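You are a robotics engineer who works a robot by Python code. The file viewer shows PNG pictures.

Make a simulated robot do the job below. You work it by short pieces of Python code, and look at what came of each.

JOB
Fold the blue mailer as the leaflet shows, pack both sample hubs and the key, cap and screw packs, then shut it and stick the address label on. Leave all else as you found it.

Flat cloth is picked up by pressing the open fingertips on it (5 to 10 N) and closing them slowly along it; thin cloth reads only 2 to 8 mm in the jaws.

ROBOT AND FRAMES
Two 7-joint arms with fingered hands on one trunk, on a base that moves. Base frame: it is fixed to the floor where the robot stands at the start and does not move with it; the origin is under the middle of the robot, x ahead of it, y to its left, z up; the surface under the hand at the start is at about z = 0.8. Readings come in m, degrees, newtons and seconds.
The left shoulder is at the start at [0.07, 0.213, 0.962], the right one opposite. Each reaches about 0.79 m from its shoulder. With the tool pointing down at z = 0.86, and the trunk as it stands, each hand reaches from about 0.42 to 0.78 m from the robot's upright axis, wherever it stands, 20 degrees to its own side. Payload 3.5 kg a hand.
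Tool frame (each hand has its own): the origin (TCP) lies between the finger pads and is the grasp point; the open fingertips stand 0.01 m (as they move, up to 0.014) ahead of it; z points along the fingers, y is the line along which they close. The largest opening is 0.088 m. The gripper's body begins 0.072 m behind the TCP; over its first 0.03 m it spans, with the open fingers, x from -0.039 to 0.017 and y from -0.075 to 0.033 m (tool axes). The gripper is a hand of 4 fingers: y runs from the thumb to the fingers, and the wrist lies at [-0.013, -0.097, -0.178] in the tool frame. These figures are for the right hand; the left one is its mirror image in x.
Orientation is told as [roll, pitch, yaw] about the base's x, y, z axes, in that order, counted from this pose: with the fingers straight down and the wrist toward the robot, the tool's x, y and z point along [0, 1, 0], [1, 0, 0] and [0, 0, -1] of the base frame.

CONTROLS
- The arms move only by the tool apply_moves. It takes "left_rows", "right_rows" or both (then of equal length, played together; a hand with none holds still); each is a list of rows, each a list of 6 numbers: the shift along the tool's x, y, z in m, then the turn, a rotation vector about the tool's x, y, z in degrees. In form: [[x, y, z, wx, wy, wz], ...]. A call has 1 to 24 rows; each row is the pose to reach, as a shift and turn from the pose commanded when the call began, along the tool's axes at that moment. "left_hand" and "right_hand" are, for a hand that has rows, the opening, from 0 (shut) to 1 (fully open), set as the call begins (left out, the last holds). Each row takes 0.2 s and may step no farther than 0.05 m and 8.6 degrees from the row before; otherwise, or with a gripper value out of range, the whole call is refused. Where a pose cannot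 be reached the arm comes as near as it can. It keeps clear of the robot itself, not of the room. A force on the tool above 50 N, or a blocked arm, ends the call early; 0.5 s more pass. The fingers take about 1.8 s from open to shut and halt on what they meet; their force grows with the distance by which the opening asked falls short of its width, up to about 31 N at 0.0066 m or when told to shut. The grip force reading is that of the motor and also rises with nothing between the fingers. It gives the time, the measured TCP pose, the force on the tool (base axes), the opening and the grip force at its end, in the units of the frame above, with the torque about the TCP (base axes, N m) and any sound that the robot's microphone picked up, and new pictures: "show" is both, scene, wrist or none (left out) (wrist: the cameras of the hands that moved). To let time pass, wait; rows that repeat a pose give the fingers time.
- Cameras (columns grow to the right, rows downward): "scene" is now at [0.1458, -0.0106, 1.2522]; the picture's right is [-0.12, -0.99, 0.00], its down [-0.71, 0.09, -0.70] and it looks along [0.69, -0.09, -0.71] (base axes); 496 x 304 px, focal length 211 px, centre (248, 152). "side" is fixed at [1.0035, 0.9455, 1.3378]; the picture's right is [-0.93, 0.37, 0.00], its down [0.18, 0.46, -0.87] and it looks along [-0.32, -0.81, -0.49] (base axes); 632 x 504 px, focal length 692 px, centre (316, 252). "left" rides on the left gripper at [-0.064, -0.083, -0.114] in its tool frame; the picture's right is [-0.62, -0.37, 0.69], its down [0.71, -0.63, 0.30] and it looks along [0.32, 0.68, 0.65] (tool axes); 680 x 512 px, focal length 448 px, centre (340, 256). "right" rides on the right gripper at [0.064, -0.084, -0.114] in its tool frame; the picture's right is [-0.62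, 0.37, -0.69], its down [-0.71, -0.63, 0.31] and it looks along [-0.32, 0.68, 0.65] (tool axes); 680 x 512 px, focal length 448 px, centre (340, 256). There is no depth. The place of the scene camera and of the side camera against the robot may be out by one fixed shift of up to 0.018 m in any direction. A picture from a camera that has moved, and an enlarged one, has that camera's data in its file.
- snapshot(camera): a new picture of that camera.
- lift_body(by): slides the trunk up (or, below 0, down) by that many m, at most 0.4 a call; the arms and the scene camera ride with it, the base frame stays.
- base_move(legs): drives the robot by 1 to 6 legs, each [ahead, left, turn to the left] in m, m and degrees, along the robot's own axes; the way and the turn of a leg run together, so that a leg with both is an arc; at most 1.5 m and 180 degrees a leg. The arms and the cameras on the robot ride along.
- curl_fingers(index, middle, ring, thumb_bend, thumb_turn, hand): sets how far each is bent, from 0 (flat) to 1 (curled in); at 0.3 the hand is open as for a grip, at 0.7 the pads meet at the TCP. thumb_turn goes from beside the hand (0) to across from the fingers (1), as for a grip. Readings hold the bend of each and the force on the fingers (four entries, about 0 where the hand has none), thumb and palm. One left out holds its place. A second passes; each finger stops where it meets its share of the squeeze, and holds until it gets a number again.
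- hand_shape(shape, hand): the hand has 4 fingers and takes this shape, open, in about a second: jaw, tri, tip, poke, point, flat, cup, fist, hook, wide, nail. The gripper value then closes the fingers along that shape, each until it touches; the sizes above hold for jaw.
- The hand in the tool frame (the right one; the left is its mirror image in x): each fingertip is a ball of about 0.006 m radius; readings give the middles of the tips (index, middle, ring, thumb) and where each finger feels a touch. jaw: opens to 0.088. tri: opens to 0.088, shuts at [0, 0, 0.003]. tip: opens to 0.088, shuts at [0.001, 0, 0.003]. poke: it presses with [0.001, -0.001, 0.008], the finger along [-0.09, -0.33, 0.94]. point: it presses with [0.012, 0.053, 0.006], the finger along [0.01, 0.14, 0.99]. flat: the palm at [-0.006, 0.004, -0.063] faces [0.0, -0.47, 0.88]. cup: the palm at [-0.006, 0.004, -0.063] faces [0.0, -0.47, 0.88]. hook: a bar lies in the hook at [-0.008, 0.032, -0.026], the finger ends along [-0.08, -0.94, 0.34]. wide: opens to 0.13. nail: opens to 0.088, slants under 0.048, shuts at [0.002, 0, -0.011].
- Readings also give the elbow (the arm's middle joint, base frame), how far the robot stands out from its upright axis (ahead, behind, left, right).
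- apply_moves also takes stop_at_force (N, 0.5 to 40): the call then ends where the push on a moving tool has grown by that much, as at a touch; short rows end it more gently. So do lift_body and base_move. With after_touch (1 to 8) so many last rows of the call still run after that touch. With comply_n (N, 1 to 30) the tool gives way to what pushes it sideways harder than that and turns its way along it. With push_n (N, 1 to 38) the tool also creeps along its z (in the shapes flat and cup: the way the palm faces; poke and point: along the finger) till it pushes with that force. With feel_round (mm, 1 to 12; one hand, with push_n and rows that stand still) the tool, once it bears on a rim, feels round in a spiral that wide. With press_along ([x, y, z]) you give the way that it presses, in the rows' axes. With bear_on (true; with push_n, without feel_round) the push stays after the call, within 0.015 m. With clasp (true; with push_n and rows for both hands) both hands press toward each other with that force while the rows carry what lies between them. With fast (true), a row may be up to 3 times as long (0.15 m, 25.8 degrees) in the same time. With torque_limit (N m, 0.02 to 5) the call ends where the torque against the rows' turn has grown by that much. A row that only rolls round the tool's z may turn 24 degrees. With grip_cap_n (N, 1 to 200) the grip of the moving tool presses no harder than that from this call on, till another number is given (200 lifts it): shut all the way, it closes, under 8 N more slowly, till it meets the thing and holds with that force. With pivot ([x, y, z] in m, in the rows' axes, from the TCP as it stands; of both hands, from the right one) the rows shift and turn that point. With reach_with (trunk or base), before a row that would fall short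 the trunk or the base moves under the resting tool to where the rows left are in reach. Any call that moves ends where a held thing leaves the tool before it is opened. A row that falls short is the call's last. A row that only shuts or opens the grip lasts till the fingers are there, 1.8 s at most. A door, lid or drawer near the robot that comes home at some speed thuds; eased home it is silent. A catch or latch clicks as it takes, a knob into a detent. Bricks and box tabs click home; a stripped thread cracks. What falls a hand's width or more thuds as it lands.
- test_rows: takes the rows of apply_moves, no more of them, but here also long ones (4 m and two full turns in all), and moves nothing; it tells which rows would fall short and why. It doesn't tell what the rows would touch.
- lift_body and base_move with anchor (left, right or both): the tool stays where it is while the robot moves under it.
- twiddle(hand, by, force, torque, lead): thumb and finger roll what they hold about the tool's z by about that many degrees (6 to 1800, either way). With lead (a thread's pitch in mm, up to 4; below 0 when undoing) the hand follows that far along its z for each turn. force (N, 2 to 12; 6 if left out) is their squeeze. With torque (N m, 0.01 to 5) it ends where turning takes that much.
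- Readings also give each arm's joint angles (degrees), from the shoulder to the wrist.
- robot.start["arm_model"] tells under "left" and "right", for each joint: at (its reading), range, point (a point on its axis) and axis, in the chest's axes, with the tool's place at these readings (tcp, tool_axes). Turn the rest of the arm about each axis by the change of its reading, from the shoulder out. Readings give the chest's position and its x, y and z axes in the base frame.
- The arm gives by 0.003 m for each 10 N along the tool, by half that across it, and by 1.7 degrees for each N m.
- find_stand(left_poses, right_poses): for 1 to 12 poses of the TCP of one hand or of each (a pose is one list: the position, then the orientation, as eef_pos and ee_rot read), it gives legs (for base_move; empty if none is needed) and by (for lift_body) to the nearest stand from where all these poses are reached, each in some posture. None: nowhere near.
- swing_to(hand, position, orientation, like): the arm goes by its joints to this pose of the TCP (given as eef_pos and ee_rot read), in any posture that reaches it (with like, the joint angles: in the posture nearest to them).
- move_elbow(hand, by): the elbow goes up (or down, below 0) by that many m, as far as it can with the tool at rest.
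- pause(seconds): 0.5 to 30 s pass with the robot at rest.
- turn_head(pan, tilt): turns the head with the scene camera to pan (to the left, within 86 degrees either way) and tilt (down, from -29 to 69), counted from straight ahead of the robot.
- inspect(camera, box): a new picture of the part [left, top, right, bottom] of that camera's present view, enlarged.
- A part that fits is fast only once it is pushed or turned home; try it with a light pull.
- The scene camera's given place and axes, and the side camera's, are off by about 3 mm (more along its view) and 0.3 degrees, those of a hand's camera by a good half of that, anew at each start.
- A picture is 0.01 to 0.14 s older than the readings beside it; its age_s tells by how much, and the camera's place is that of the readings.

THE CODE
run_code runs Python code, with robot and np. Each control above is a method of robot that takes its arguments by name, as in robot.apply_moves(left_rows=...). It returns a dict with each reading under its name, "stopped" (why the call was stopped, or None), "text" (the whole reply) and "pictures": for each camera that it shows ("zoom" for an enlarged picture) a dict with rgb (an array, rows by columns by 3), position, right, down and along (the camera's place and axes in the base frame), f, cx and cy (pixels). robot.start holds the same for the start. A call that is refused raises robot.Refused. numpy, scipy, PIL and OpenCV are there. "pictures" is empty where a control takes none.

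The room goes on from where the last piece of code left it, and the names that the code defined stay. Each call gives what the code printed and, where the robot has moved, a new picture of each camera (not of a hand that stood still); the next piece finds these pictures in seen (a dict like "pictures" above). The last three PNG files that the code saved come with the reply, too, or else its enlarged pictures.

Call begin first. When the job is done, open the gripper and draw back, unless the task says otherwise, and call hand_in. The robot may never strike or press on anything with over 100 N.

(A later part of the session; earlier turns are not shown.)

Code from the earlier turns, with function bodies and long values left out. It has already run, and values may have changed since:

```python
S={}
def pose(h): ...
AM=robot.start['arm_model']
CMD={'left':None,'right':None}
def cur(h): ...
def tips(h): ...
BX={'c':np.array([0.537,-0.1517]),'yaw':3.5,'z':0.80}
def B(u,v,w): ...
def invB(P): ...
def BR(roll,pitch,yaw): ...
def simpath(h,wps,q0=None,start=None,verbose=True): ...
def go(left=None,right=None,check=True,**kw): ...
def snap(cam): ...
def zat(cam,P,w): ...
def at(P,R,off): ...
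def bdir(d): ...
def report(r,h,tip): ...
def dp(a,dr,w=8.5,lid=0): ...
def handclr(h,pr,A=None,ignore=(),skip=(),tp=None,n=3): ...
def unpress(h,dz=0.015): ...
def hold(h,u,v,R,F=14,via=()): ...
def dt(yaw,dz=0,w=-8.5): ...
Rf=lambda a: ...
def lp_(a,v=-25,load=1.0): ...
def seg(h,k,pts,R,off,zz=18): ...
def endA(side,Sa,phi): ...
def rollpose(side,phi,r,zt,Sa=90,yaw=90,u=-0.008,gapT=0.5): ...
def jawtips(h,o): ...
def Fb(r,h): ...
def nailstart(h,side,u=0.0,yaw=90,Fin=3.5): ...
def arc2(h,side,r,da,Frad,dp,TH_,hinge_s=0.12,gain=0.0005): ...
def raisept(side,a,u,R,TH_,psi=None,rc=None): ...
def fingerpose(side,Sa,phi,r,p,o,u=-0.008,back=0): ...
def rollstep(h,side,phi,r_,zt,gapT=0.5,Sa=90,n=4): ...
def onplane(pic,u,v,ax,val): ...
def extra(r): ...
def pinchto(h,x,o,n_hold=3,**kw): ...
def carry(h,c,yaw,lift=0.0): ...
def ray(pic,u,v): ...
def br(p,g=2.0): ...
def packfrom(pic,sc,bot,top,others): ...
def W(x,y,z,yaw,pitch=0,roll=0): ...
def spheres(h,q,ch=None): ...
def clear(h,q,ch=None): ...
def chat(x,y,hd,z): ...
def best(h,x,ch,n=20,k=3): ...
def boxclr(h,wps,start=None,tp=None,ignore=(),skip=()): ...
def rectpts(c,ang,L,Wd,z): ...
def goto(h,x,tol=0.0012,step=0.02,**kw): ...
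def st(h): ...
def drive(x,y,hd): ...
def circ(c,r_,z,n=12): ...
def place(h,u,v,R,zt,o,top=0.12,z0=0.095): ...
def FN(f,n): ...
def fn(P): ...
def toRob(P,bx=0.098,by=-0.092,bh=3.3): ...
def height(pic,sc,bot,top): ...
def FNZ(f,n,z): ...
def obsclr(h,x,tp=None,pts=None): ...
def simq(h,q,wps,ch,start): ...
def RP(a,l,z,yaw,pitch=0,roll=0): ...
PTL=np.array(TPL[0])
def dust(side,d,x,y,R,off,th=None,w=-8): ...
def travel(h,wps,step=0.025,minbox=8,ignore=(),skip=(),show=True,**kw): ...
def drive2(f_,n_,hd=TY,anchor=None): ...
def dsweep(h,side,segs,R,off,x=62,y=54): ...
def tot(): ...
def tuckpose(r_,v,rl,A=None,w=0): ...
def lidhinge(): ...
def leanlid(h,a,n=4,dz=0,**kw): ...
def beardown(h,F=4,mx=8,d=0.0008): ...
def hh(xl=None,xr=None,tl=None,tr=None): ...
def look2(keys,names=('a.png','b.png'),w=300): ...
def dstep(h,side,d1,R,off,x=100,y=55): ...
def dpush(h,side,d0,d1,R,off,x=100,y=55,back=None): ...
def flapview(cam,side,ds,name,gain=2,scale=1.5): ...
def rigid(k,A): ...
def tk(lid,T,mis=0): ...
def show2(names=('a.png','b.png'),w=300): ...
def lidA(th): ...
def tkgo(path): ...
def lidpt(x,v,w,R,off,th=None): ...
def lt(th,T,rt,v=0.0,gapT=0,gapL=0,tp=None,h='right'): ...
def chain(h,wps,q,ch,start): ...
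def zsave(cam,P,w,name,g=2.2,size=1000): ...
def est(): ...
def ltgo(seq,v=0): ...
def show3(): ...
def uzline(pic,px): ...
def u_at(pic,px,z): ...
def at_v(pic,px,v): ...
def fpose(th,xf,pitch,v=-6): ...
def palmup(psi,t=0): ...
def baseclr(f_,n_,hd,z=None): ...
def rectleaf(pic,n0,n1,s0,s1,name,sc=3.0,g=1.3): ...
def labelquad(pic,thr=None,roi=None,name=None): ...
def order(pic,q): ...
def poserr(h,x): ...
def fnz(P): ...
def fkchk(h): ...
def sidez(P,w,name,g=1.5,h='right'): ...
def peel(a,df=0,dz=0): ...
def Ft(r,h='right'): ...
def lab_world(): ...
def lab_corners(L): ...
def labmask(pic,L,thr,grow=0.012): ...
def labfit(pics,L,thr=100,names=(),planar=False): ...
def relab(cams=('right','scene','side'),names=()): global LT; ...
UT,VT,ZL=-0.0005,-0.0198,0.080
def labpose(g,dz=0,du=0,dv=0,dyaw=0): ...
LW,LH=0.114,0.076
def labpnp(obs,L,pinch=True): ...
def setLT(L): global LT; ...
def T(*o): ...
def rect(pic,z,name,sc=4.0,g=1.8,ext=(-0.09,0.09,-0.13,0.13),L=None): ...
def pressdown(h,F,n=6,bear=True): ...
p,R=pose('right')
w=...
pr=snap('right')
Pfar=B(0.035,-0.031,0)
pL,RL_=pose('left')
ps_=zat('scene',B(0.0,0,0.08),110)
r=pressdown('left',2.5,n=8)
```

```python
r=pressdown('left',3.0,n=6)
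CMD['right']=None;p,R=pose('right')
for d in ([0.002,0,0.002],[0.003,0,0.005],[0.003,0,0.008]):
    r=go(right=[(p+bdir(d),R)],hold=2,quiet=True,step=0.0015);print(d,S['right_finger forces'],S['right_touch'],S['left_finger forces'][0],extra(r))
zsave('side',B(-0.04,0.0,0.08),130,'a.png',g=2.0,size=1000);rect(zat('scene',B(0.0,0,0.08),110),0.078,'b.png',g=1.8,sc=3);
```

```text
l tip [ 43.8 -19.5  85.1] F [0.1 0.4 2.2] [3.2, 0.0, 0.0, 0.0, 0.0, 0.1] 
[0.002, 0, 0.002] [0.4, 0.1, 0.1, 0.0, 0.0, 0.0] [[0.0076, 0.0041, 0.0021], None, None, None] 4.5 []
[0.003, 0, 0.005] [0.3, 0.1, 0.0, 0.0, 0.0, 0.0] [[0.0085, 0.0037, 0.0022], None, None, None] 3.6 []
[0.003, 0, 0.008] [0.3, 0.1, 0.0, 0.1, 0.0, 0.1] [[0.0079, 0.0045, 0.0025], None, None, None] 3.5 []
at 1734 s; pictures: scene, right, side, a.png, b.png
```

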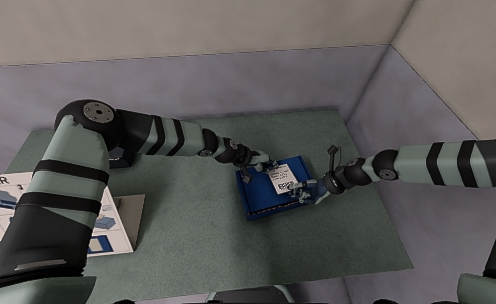

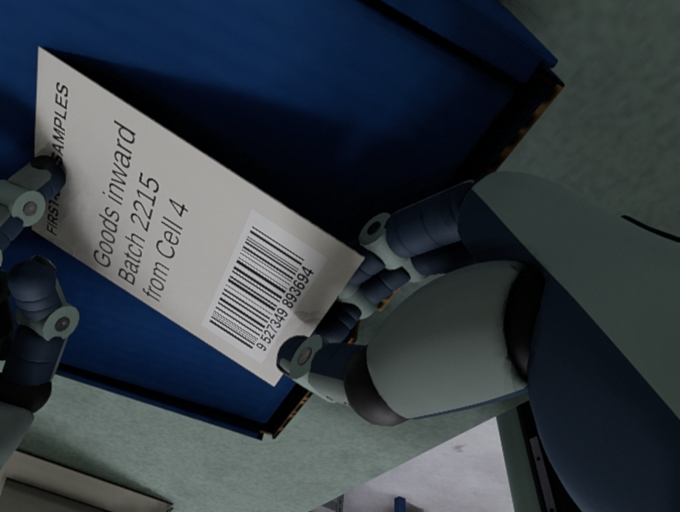

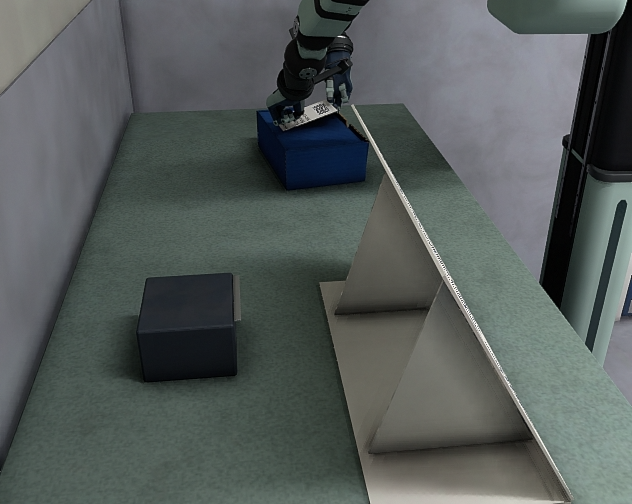

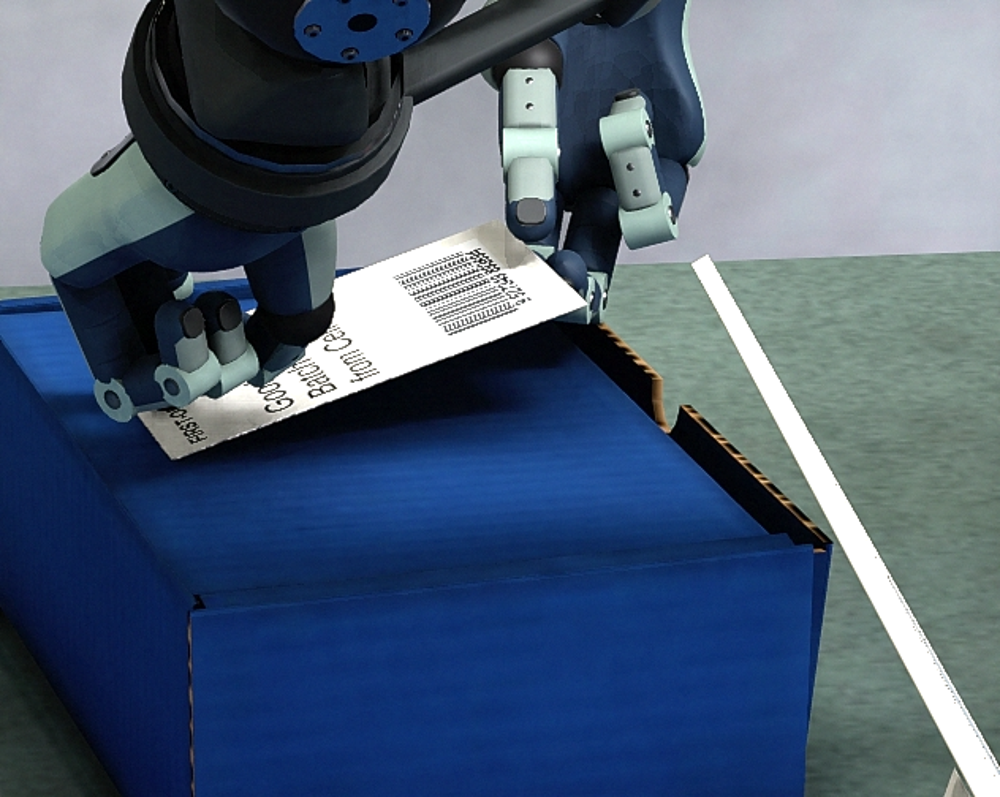

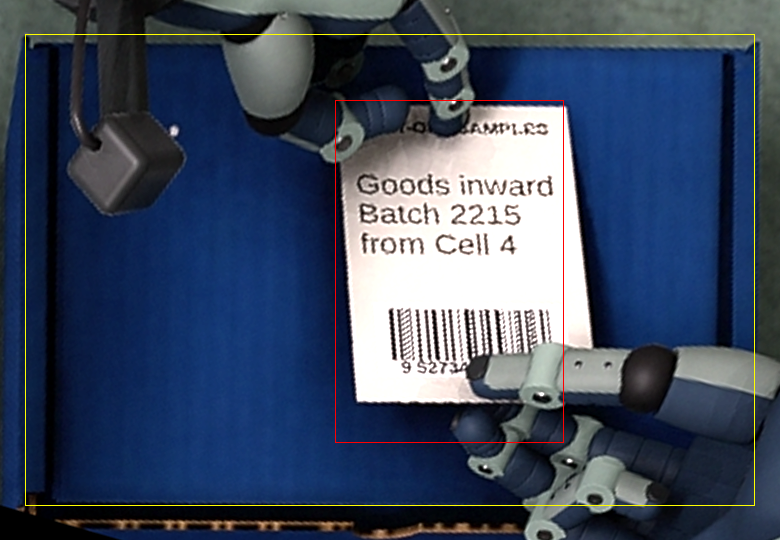

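```python
for d in ([-0.001,0,0.007],[-0.005,0,0.007],[-0.009,0,0.007],[-0.013,0,0.008],[-0.02,0,0.011]):
    r=go(right=[(p+bdir(d),R)],hold=2,quiet=True,step=0.002);print(d,S['right_finger forces'],S['right_touch'],S['left_finger forces'][0],extra(r))
    if max(S['right_finger forces'])>1.2: break
zsave('side',B(-0.02,0.0,0.08),150,'a.png',g=1.6,size=1000);rect(zat('scene',B(0.0,0,0.08),110),0.078,'b.png',g=1.8,sc=3.5);
```

```text
[-0.001, 0, 0.007] [0.3, 0.1, 0.0, 0.1, 0.0, 0.1] [[0.0079, 0.0045, 0.0025], None, None, None] 3.6 []
[-0.005, 0, 0.007] [0.3, 0.0, 0.0, 0.0, 0.0, 0.0] [[0.0079, 0.0045, 0.0025], None, None, None] 3.5 []
[-0.009, 0, 0.007] [0.4, 0.0, 0.1, 0.1, 0.0, 0.1] [[0.0116, 0.0074, 0.0046], None, None, None] 3.7 []
[-0.013, 0, 0.008] [0.0, 0.1, 0.0, 0.1, 0.1, 0.1] [[0.0116, 0.0074, 0.0046], None, None, None] 3.7 []
[-0.02, 0, 0.011] [0.0, 0.0, 0.0, 0.0, 0.0, 0.0] [[0.0116, 0.0074, 0.0046], None, None, None] 4.0 []
at 1740 s; pictures: scene, right, left, side, a.png, b.png
```

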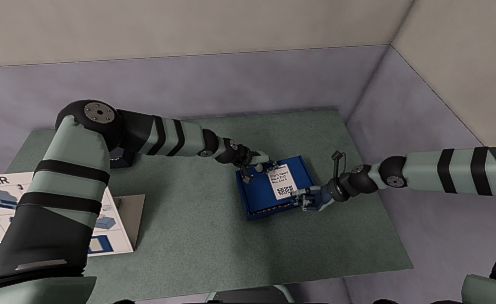

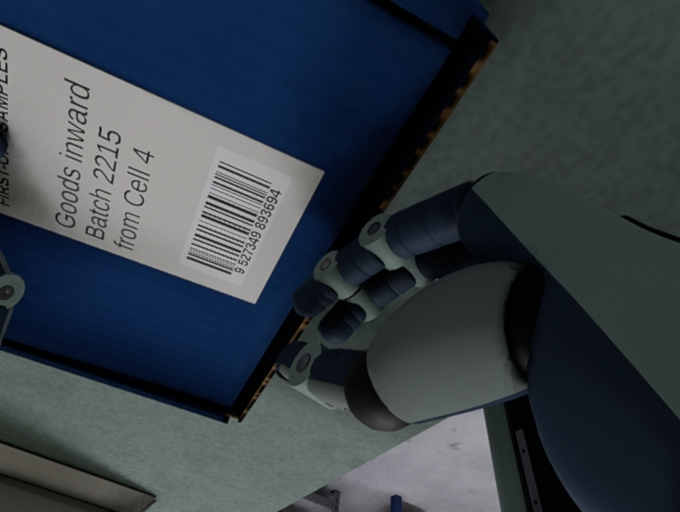

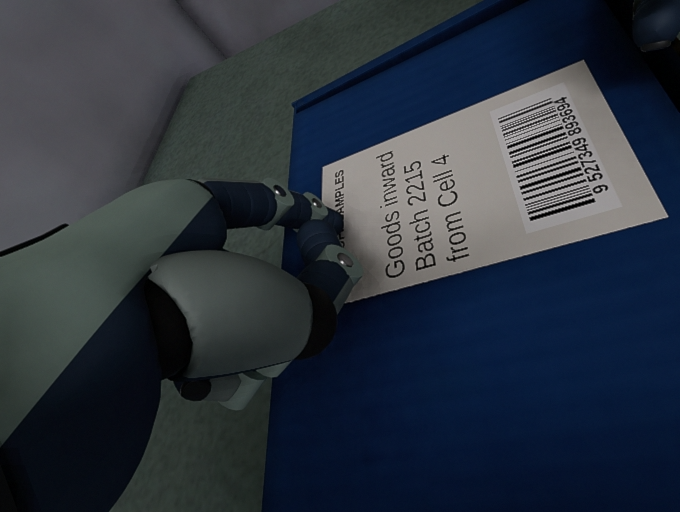

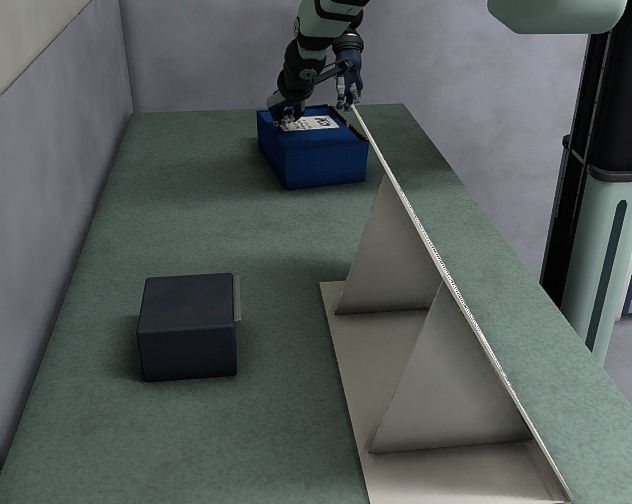

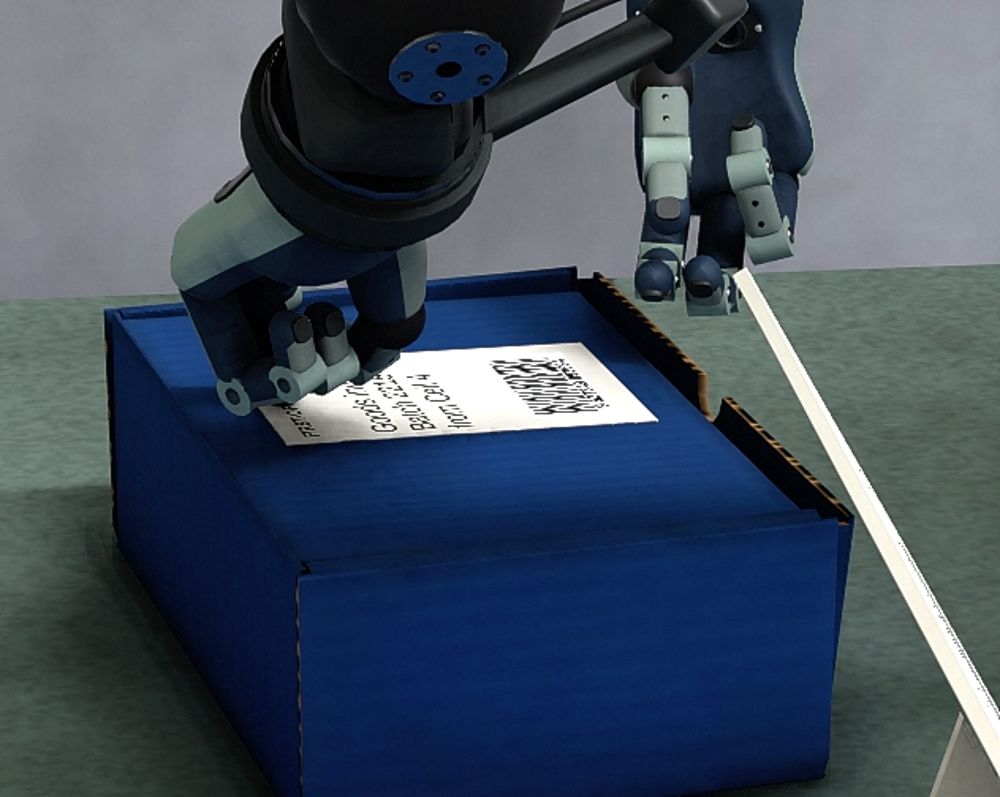

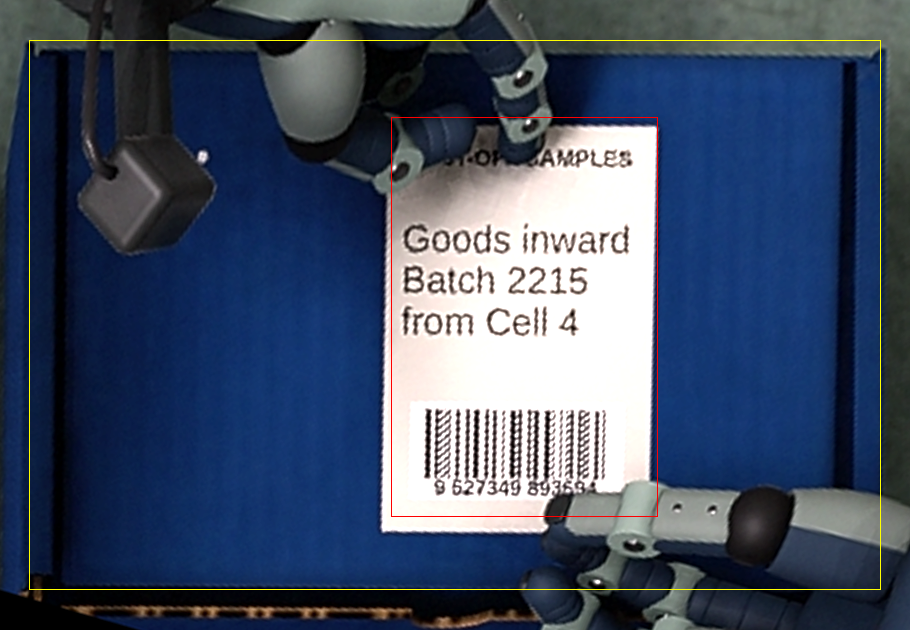

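```python
p,R=cur('right')
w=[(p+bdir([-0.005,-0.005,0.04]),R),(B(-0.06,-0.07,0.24),R)];simpath('right',w)
travel('right',w,minbox=0)
unpress('left',0.02)
travel('left',[at(B(0.05,0.17,0.19),BR(-20,0,-60),PTL)],minbox=5)
pc=zat('scene',B(0.0,0,0.08),110);rect(pc,0.077,'a.png',g=1.6,sc=4,ext=(-0.1,0.09,-0.135,0.135))
zsave('side',B(-0.0,0.0,0.06),170,'b.png',g=1.6,size=1000);rect(snap('left'),0.077,'c.png',g=1.8,sc=4,ext=(-0.1,0.09,-0.135,0.135));
```

```text
right sim err 0.000 jointmargin 23 {'rwall': 0.064, 'bwall': 0.376, 'leaf': 0.509, 'table': 0.124} [133.  58.  29. 116.  27. -33.  74.]
r [ 0.471 -0.344  1.04 ] [-29.9, 73.2, -147.9] q [134.  58.  28. 117.  27. -33.  74.] {'rwall': 0.062, 'bwall': 0.378, 'leaf': 0.551, 'table': 0.226} gap 0.0099
l [ 0.584 -0.057  0.985] [-19.8, -0.5, -64.4] q [122.  51.  35. 119.  14.  -9. -64.] {'rwall': 0.674, 'bwall': 0.363, 'leaf': 0.105, 'table': 0.224} gap 0.0
at 1745 s; pictures: scene, right, left, side, a.png, b.png, c.png
```

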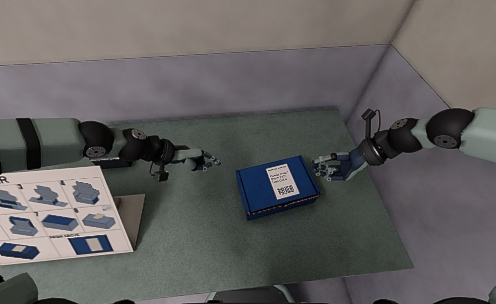

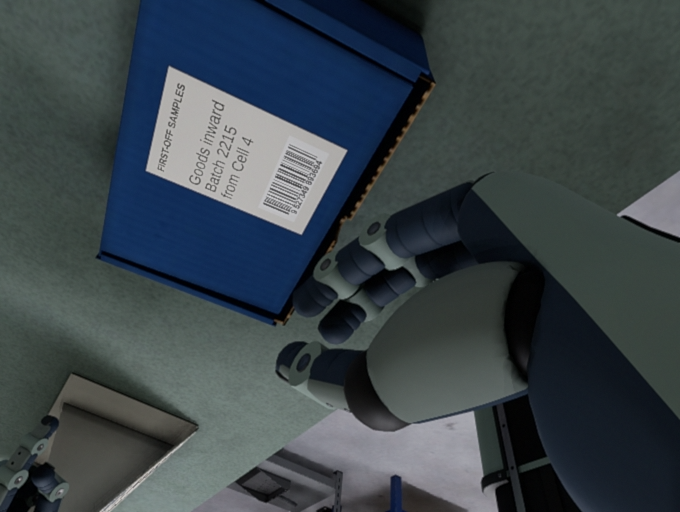

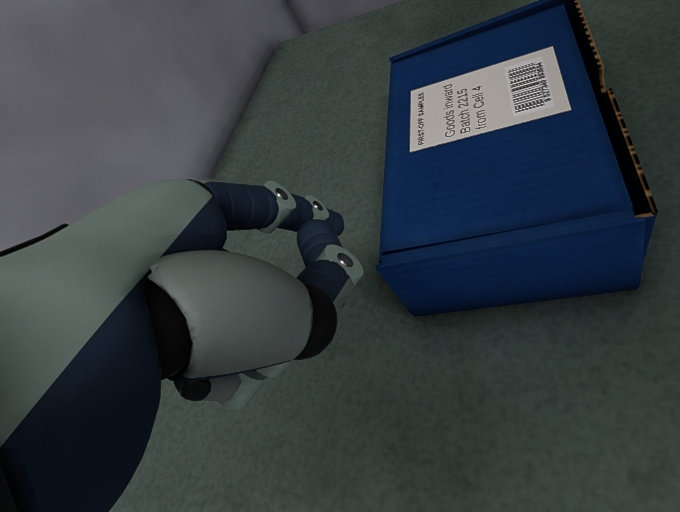

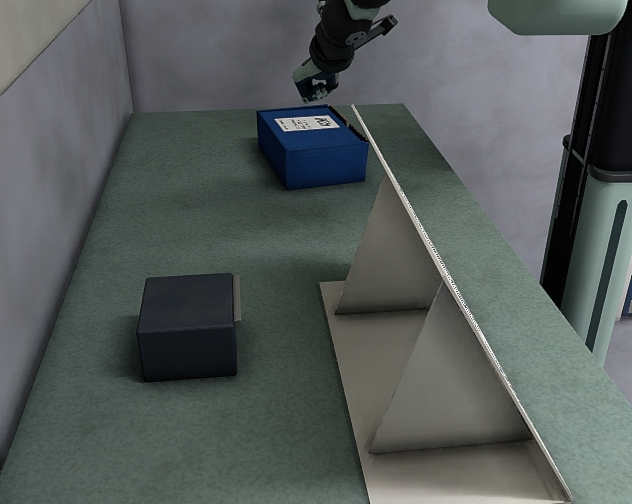

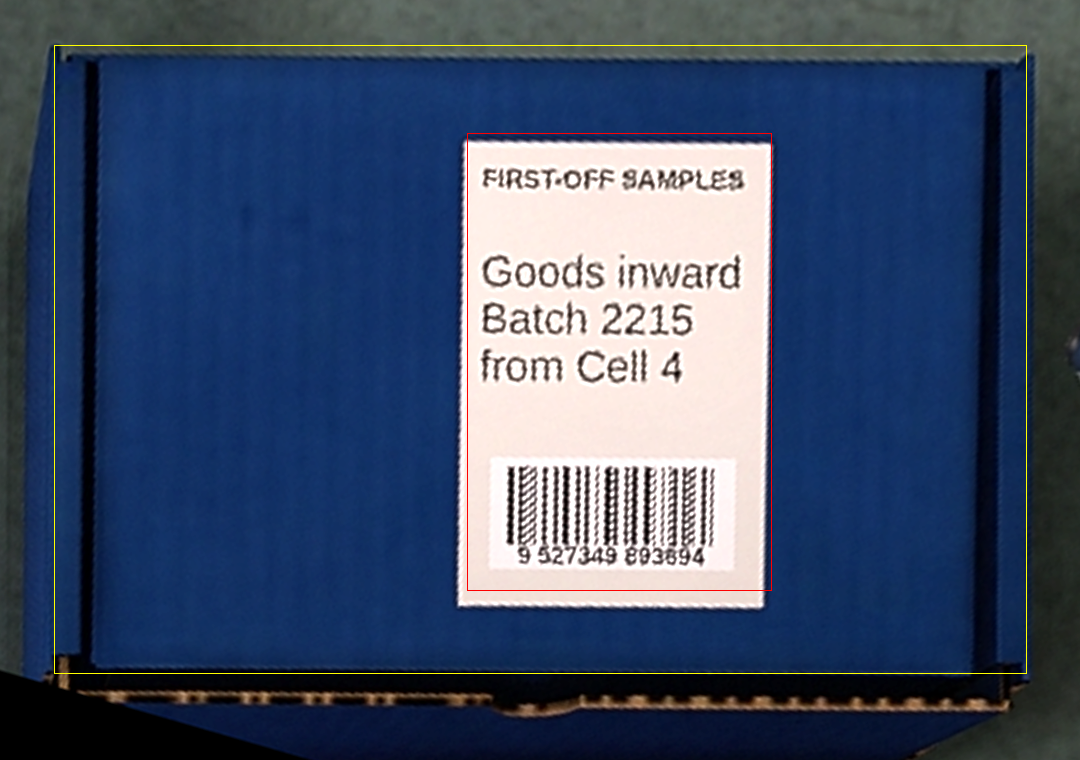

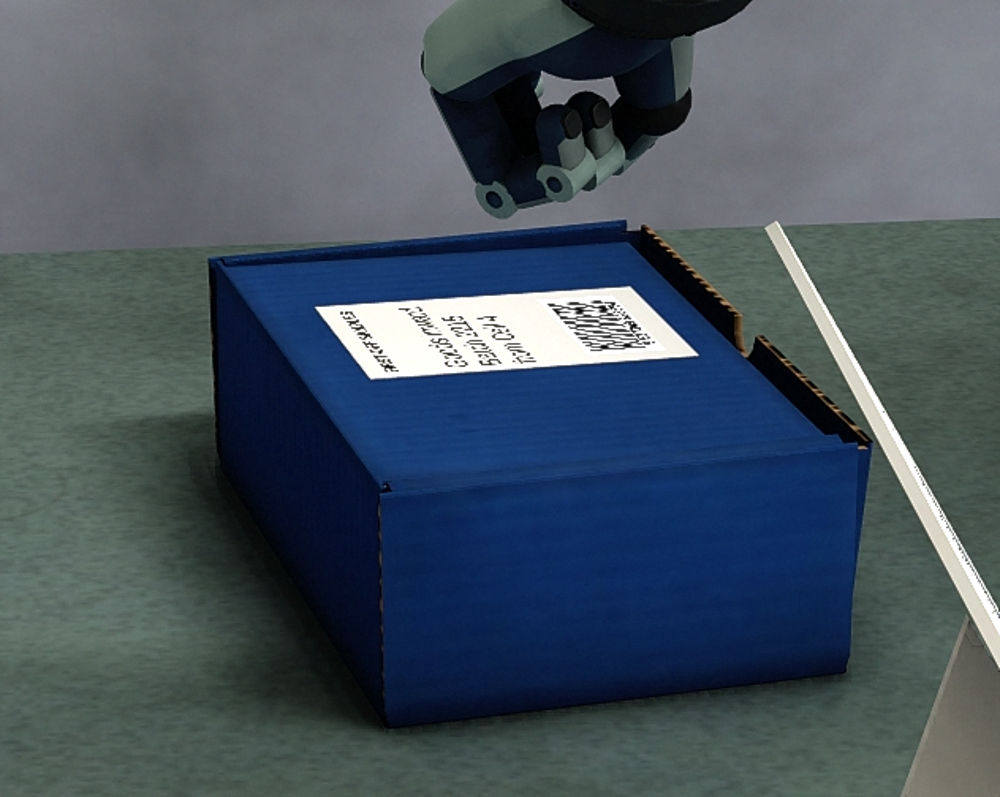

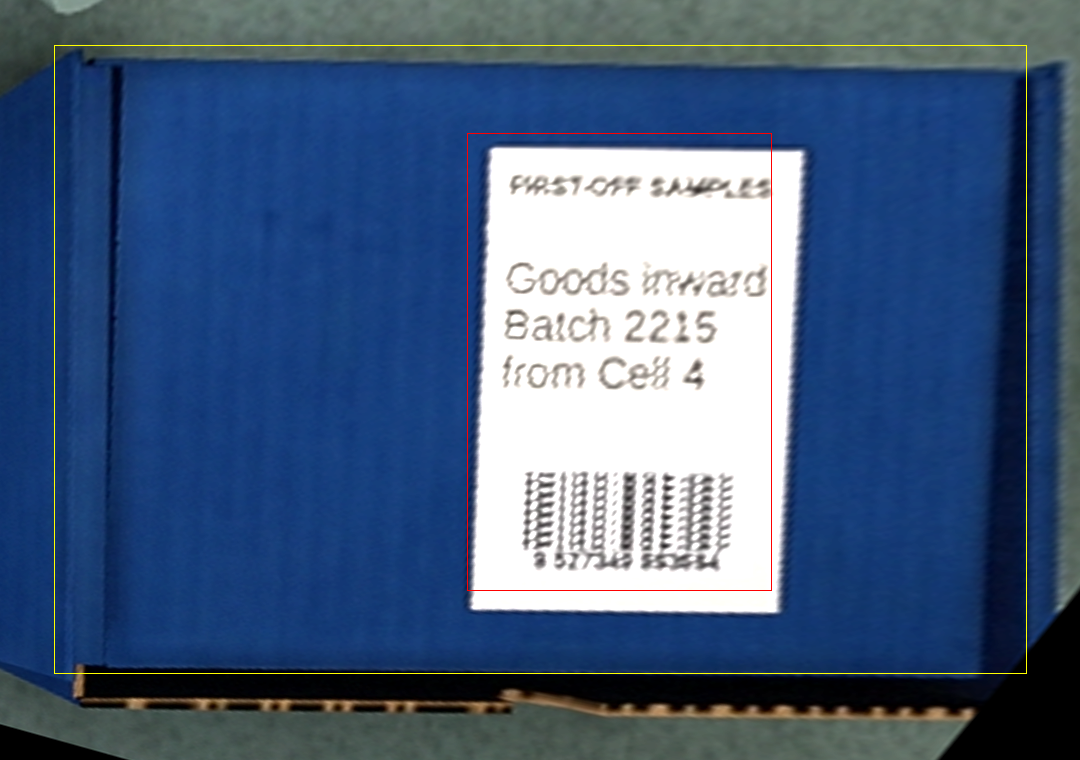

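```python
sc_=snap('scene');sd_=snap('side')
zsave('scene',B(0,0,0.06),110,'a.png',g=1.5)
zsave('side',B(0,0,0.06),200,'b.png',g=1.5)
st('left');st('right')
print(S['robot x, y, heading'],S['chest position'])
print(AM['right']['range'])
```

```text
l [ 0.584 -0.057  0.985] [-19.8, -0.5, -64.4] q [122.  51.  35. 119.  14.  -9. -64.] {'rwall': 0.674, 'bwall': 0.363, 'leaf': 0.105, 'table': 0.224} gap 0.0
r [ 0.473 -0.343  1.039] [-30.2, 73.3, -148.0] q [134.  58.  28. 117.  27. -33.  74.] {'rwall': 0.063, 'bwall': 0.377, 'leaf': 0.551, 'table': 0.225} gap 0.0099
[0.1391, -0.0353, -20.0] [0.1395, -0.0396, 1.2414]
[[-66.0, 170.0], [-23.0, 147.0], [-147.0, 147.0], [2.0, 144.0], [-84.0, 84.0], [-115.0, 115.0], [-172.0, 172.0]]
at 1745 s; pictures: a.png, b.png
```

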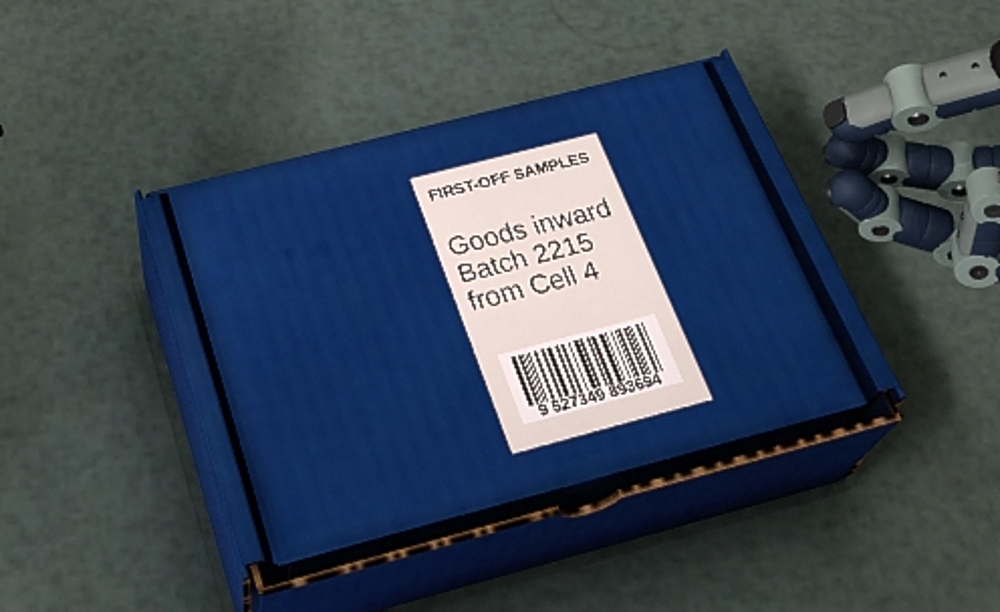

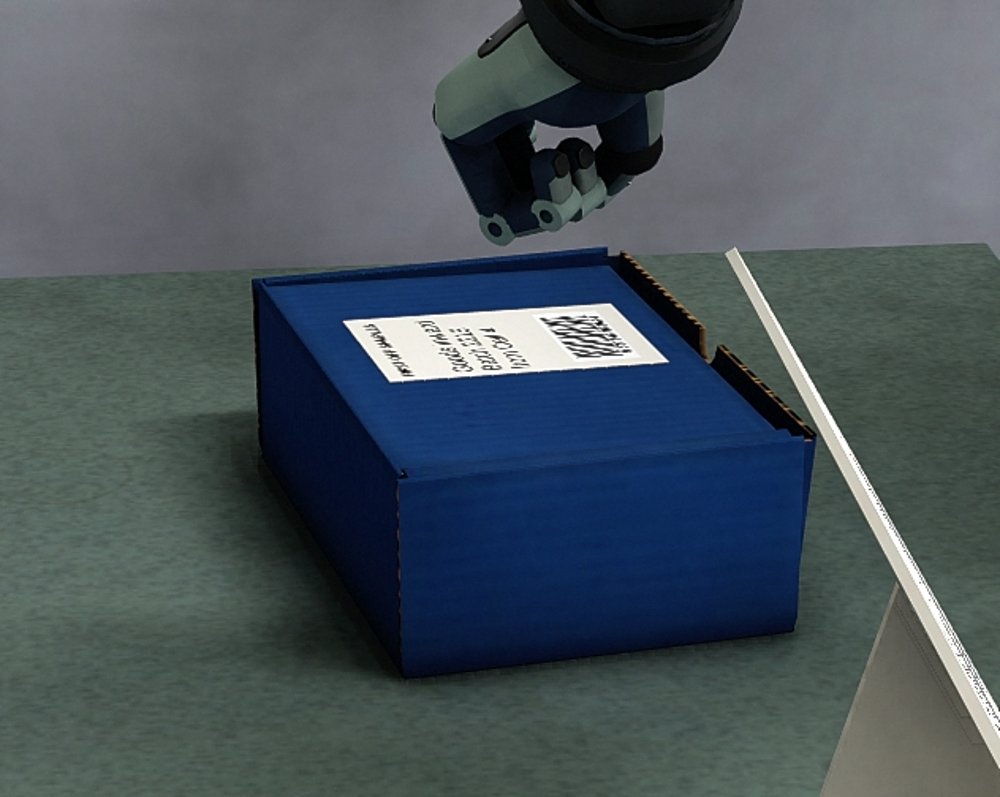

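```python
Rlf=BR(-15,0,-70)
pts=[(-0.002,-0.019),(0.040,0.006),(0.040,-0.044),(-0.002,-0.044),(-0.045,-0.044),(-0.045,0.006),(-0.002,0.006)]
for u,v in pts:
    x=at(B(u,v,0.093),Rlf,PTL)
    simpath('left',[at(B(u,v,0.12),Rlf,PTL),x]); print(hh(x,pose('right')),handclr('left',x))
```

```text
left sim err 0.000 jointmargin 27 {'rwall': 0.477, 'bwall': 0.361, 'leaf': 0.117, 'table': 0.13} [ 98.  13.  46.  98.   8.   4. -57.]
(110, 'f0', 't0') [(10, 'lid', 't0'), (54, 'K', 'f2'), (59, 'F', 'th')]
left sim err 0.000 jointmargin 28 {'rwall': 0.51, 'bwall': 0.332, 'leaf': 0.115, 'table': 0.13} [ 98.  17.  44.  93.   7.  -3. -61.]
(152, 'f0', 't0') [(7, 'lid', 't0'), (29, 'K', 't0'), (56, 'IL', 'th')]
left sim err 0.000 jointmargin 28 {'rwall': 0.461, 'bwall': 0.322, 'leaf': 0.117, 'table': 0.13} [ 96.   9.  47.  84.   9.  -5. -57.]
(123, 'f0', 't0') [(7, 'lid', 't0'), (29, 'K', 't0'), (62, 'IR', 't0')]
left sim err 0.000 jointmargin 27 {'rwall': 0.453, 'bwall': 0.361, 'leaf': 0.118, 'table': 0.13} [ 97.   9.  47.  93.   9.   3. -55.]
(93, 'f0', 't0') [(10, 'lid', 't0'), (54, 'K', 'f2'), (60, 'F', 'th')]
left sim err 0.000 jointmargin 26 {'rwall': 0.444, 'bwall': 0.366, 'leaf': 0.119, 'table': 0.13} [ 98.   8.  48. 101.  10.  11. -52.]
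(74, 'f0', 't0') [(12, 'lid', 't0'), (27, 'F', 'th'), (33, 'T', 't0')]
left sim err 0.000 jointmargin 25 {'rwall': 0.493, 'bwall': 0.368, 'leaf': 0.117, 'table': 0.13} [ 99.  17.  45. 110.   8.  13. -58.]
(114, 'f0', 't1') [(12, 'lid', 't0'), (26, 'F', 'th'), (33, 'T', 't0')]
left sim err 0.000 jointmargin 27 {'rwall': 0.502, 'bwall': 0.362, 'leaf': 0.115, 'table': 0.13} [ 99.  18.  45. 102.   7.   5. -59.]
(129, 'f0', 't0') [(10, 'lid', 't0'), (54, 'K', 'f2'), (56, 'IL', 'th')]
at 1745 s; pictures: none, as the robot has not moved
```

```python
u,v=pts[0]
travel('left',[at(B(u,v,0.15),Rlf,PTL),at(B(u,v,0.10),Rlf,PTL)],minbox=5)
goto('left',at(B(u,v,0.088),Rlf,PTL))
print(np.round(invB(tips('left')[0])*1000,1))
pressdown('left',5,n=8)
print(np.round(invB(tips('left')[0])*1000,1))
pressdown('left',10,n=10)
print(np.round(invB(tips('left')[0])*1000,1),S['left_finger forces'],S.get('left_touch'))
zsave('scene',B(0,0,0.06),110,'a.png',g=1.5)
zsave('side',B(0,0,0.06),200,'b.png',g=1.5)
```

```text
l [ 0.529 -0.239  0.897] [-14.6, 0.0, -73.8] q [100.  14.  46. 100.   9.   5. -56.] {'rwall': 0.478, 'bwall': 0.371, 'leaf': 0.179, 'table': 0.139} gap 0.0
[ -3.2 -18.2  88.9]
l tip [ -1.8 -18.9  83.5] F [-0.1  0.9  2.7] [4.7, 0.0, 0.0, 0.0, 0.0, 0.0] 
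[ -1.8 -18.9  83.5]
l tip [ -1.3 -20.6  83.2] F [-1.1  2.9  9. ] [9.8, 0.2, 0.0, 0.0, 0.0, 0.1] 
[ -1.3 -20.6  83.2] [9.8, 0.2, 0.0, 0.0, 0.0, 0.1] [[-0.0087, 0.0586, 0.0047], None, None, None]
at 1755 s; pictures: scene, left, side, a.png, b.png
```

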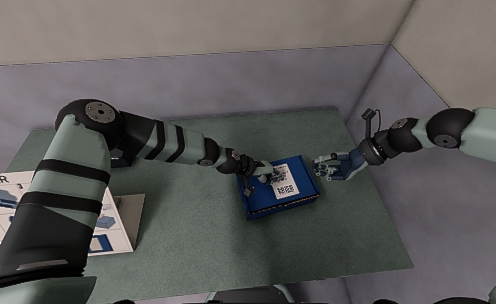

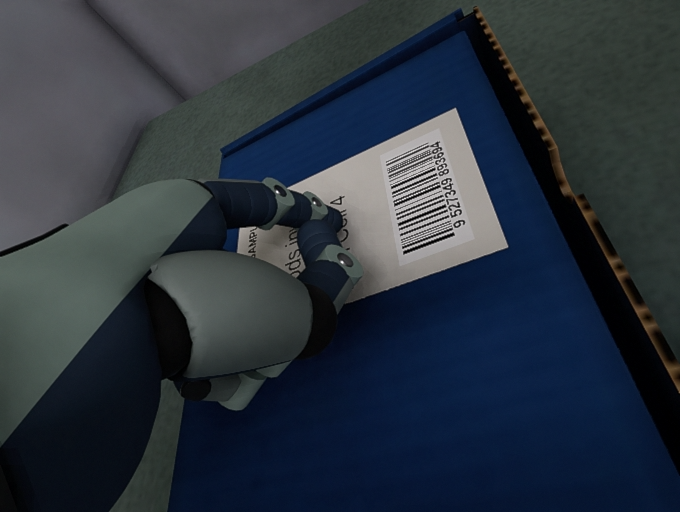

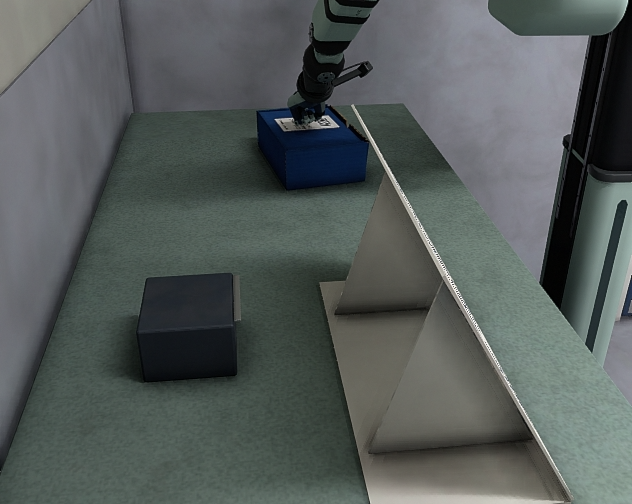

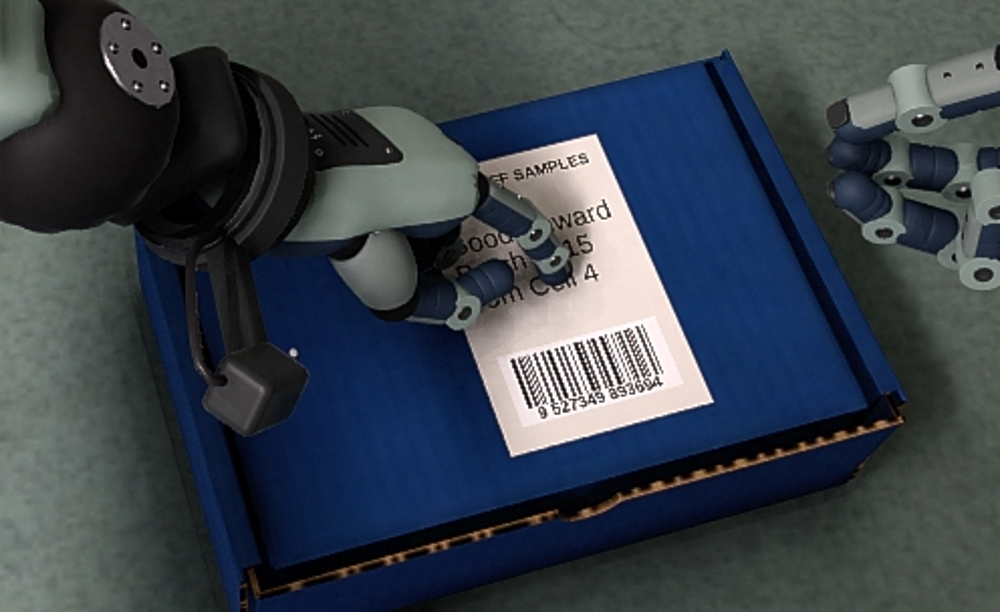

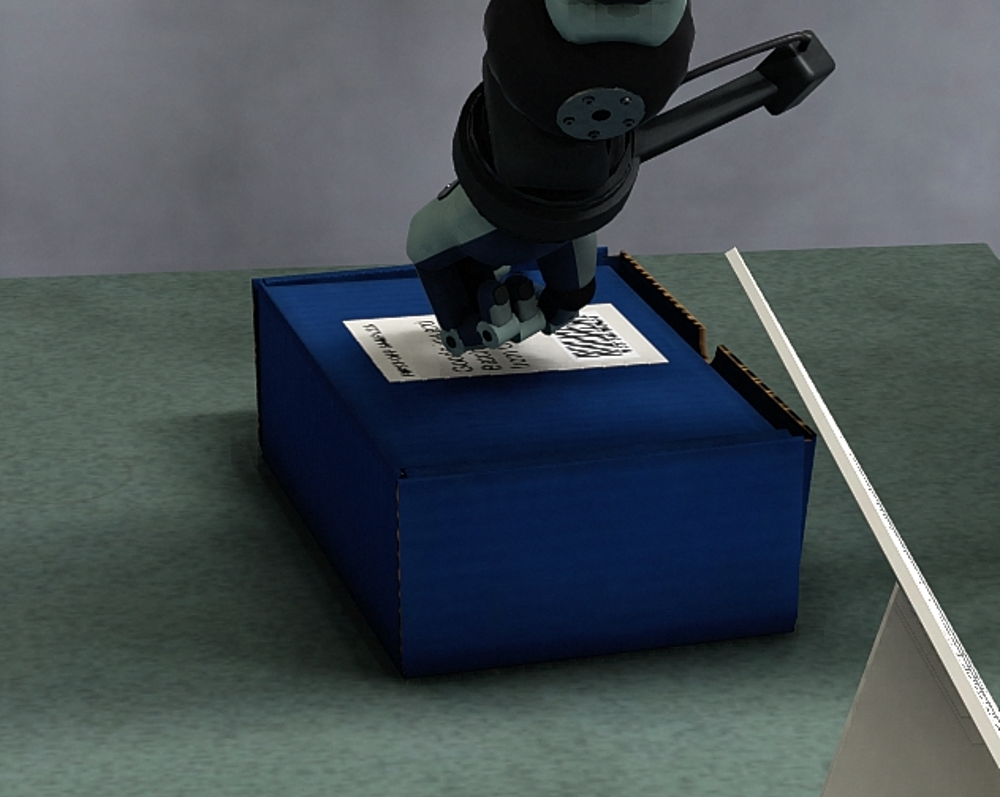

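```python
robot.pause(seconds=1.5)
unpress('left',0.014)
for u,v in [(0.044,0.008),(0.044,-0.019),(0.044,-0.046),(-0.002,-0.046),(-0.048,-0.046),(-0.048,-0.019),(-0.048,0.008),(-0.002,0.008)]:
    go(left=[at(B(u,v,0.096),Rlf,PTL)],quiet=True,meas=True,step=0.02,hold=1)
    zt=0.0835+0.02*u
    r=goto('left',at(B(u,v,zt+0.003),Rlf,PTL))
    r=pressdown('left',8,n=12,bear=False)
    if r['stopped']: print('stopped',r['stopped']);break
    unpress('left',0.014)
zsave('scene',B(0,0,0.06),110,'a.png',g=1.5)
```

```text
l tip [43.7  5.5 84.3] F [-0.   1.9  6.4] [7.0, 0.0, 0.0, 0.0, 0.0, 0.0] 
l tip [ 45.1 -19.5  84.2] F [-0.5  2.4  6.5] [8.9, 0.1, 0.0, 0.0, 0.0, 0.1] 
l tip [ 43.9 -48.9  84. ] F [-0.2  2.2  6.5] [8.8, 0.0, 0.0, 0.0, 0.0, 0.1] 
l tip [ -4.1 -48.   84. ] F [-0.   1.9  6.6] [7.5, 0.1, 0.1, 0.1, 0.0, 0.0] 
l tip [-48.9 -48.5  81.2] F [-0.7  1.8  6.3] [9.3, 0.0, 0.0, 0.1, 0.0, 0.0] 
l tip [-49.3 -20.4  80.9] F [-0.5  2.1  6.5] [7.5, 0.0, 0.1, 0.0, 0.0, 0.0] 
l tip [-50.    8.4  80.9] F [-0.3  2.2  6.4] [8.2, 0.1, 0.1, 0.0, 0.0, 0.0] 
l tip [-3.1  7.4 82.7] F [-0.4  2.1  6.6] [8.1, 0.1, 0.1, 0.0, 0.0, 0.0]
at 1808 s; pictures: scene, left, side, a.png
```

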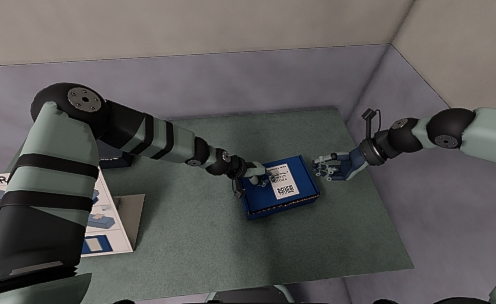

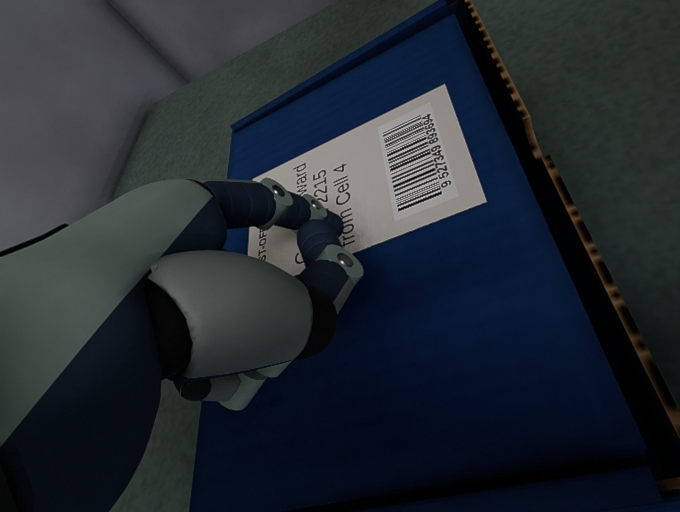

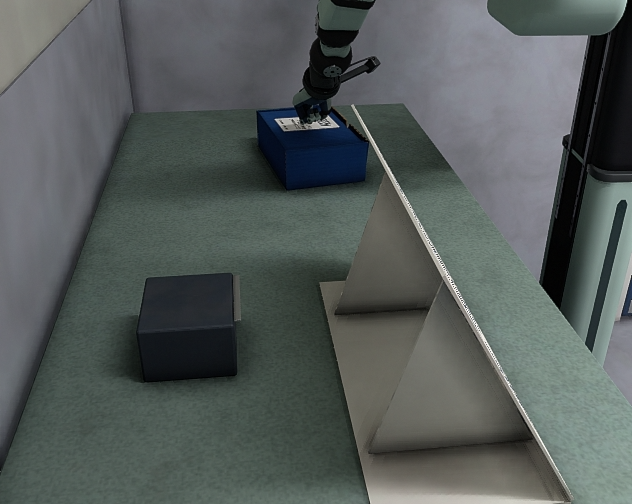

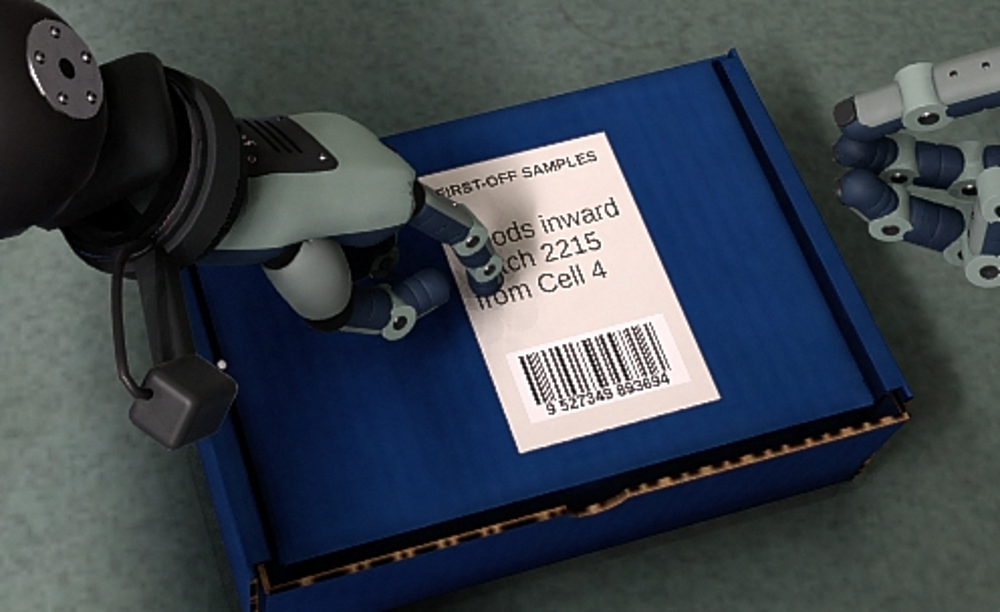

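```python
travel('left',[at(B(0.0,0.02,0.16),Rlf,PTL),at(B(0.03,0.13,0.20),Rlf,PTL)],minbox=3)
for a in [(0.05,-0.01,-30),(0.05,0.03,-20),(0.05,0.05,-20),(0.08,0.05,-15),(0.05,0.0,-20)]:
    print(a,baseclr(*a))
q0=np.array(S['right_joint angles'],float)
print(q0, S['right_elbow'] if 'right_elbow' in S else [k for k in S])
```

```text
l [ 0.573 -0.093  0.996] [-15.1, 0.1, -74.4] q [126.  37.  29. 117.   5. -11. -63.] {'rwall': 0.632, 'bwall': 0.365, 'leaf': 0.147, 'table': 0.236} gap 0.0
(0.05, -0.01, -30) {'lrwall': 0.538, 'lbwall': 0.365, 'lleaf': 0.147, 'ltable': 0.236, 'rrwall': 0.031, 'rbwall': 0.378, 'rleaf': 0.549, 'rtable': 0.225}
(0.05, 0.03, -20) {'lrwall': 0.632, 'lbwall': 0.365, 'lleaf': 0.145, 'ltable': 0.236, 'rrwall': 0.065, 'rbwall': 0.378, 'rleaf': 0.532, 'rtable': 0.225}
(0.05, 0.05, -20) {'lrwall': 0.632, 'lbwall': 0.365, 'lleaf': 0.137, 'ltable': 0.236, 'rrwall': 0.065, 'rbwall': 0.378, 'rleaf': 0.512, 'rtable': 0.225}
(0.08, 0.05, -15) {'lrwall': 0.632, 'lbwall': 0.365, 'lleaf': 0.102, 'ltable': 0.236, 'rrwall': 0.065, 'rbwall': 0.378, 'rleaf': 0.47, 'rtable': 0.225}
(0.05, 0.0, -20) {'lrwall': 0.629, 'lbwall': 0.365, 'lleaf': 0.147, 'ltable': 0.236, 'rrwall': 0.062, 'rbwall': 0.378, 'rleaf': 0.549, 'rtable': 0.225}
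[134.2  58.2  28.  116.9  26.8 -33.3  73.6] [0.1711, -0.5392, 1.3416]
at 1811 s; pictures: scene, left, side
```

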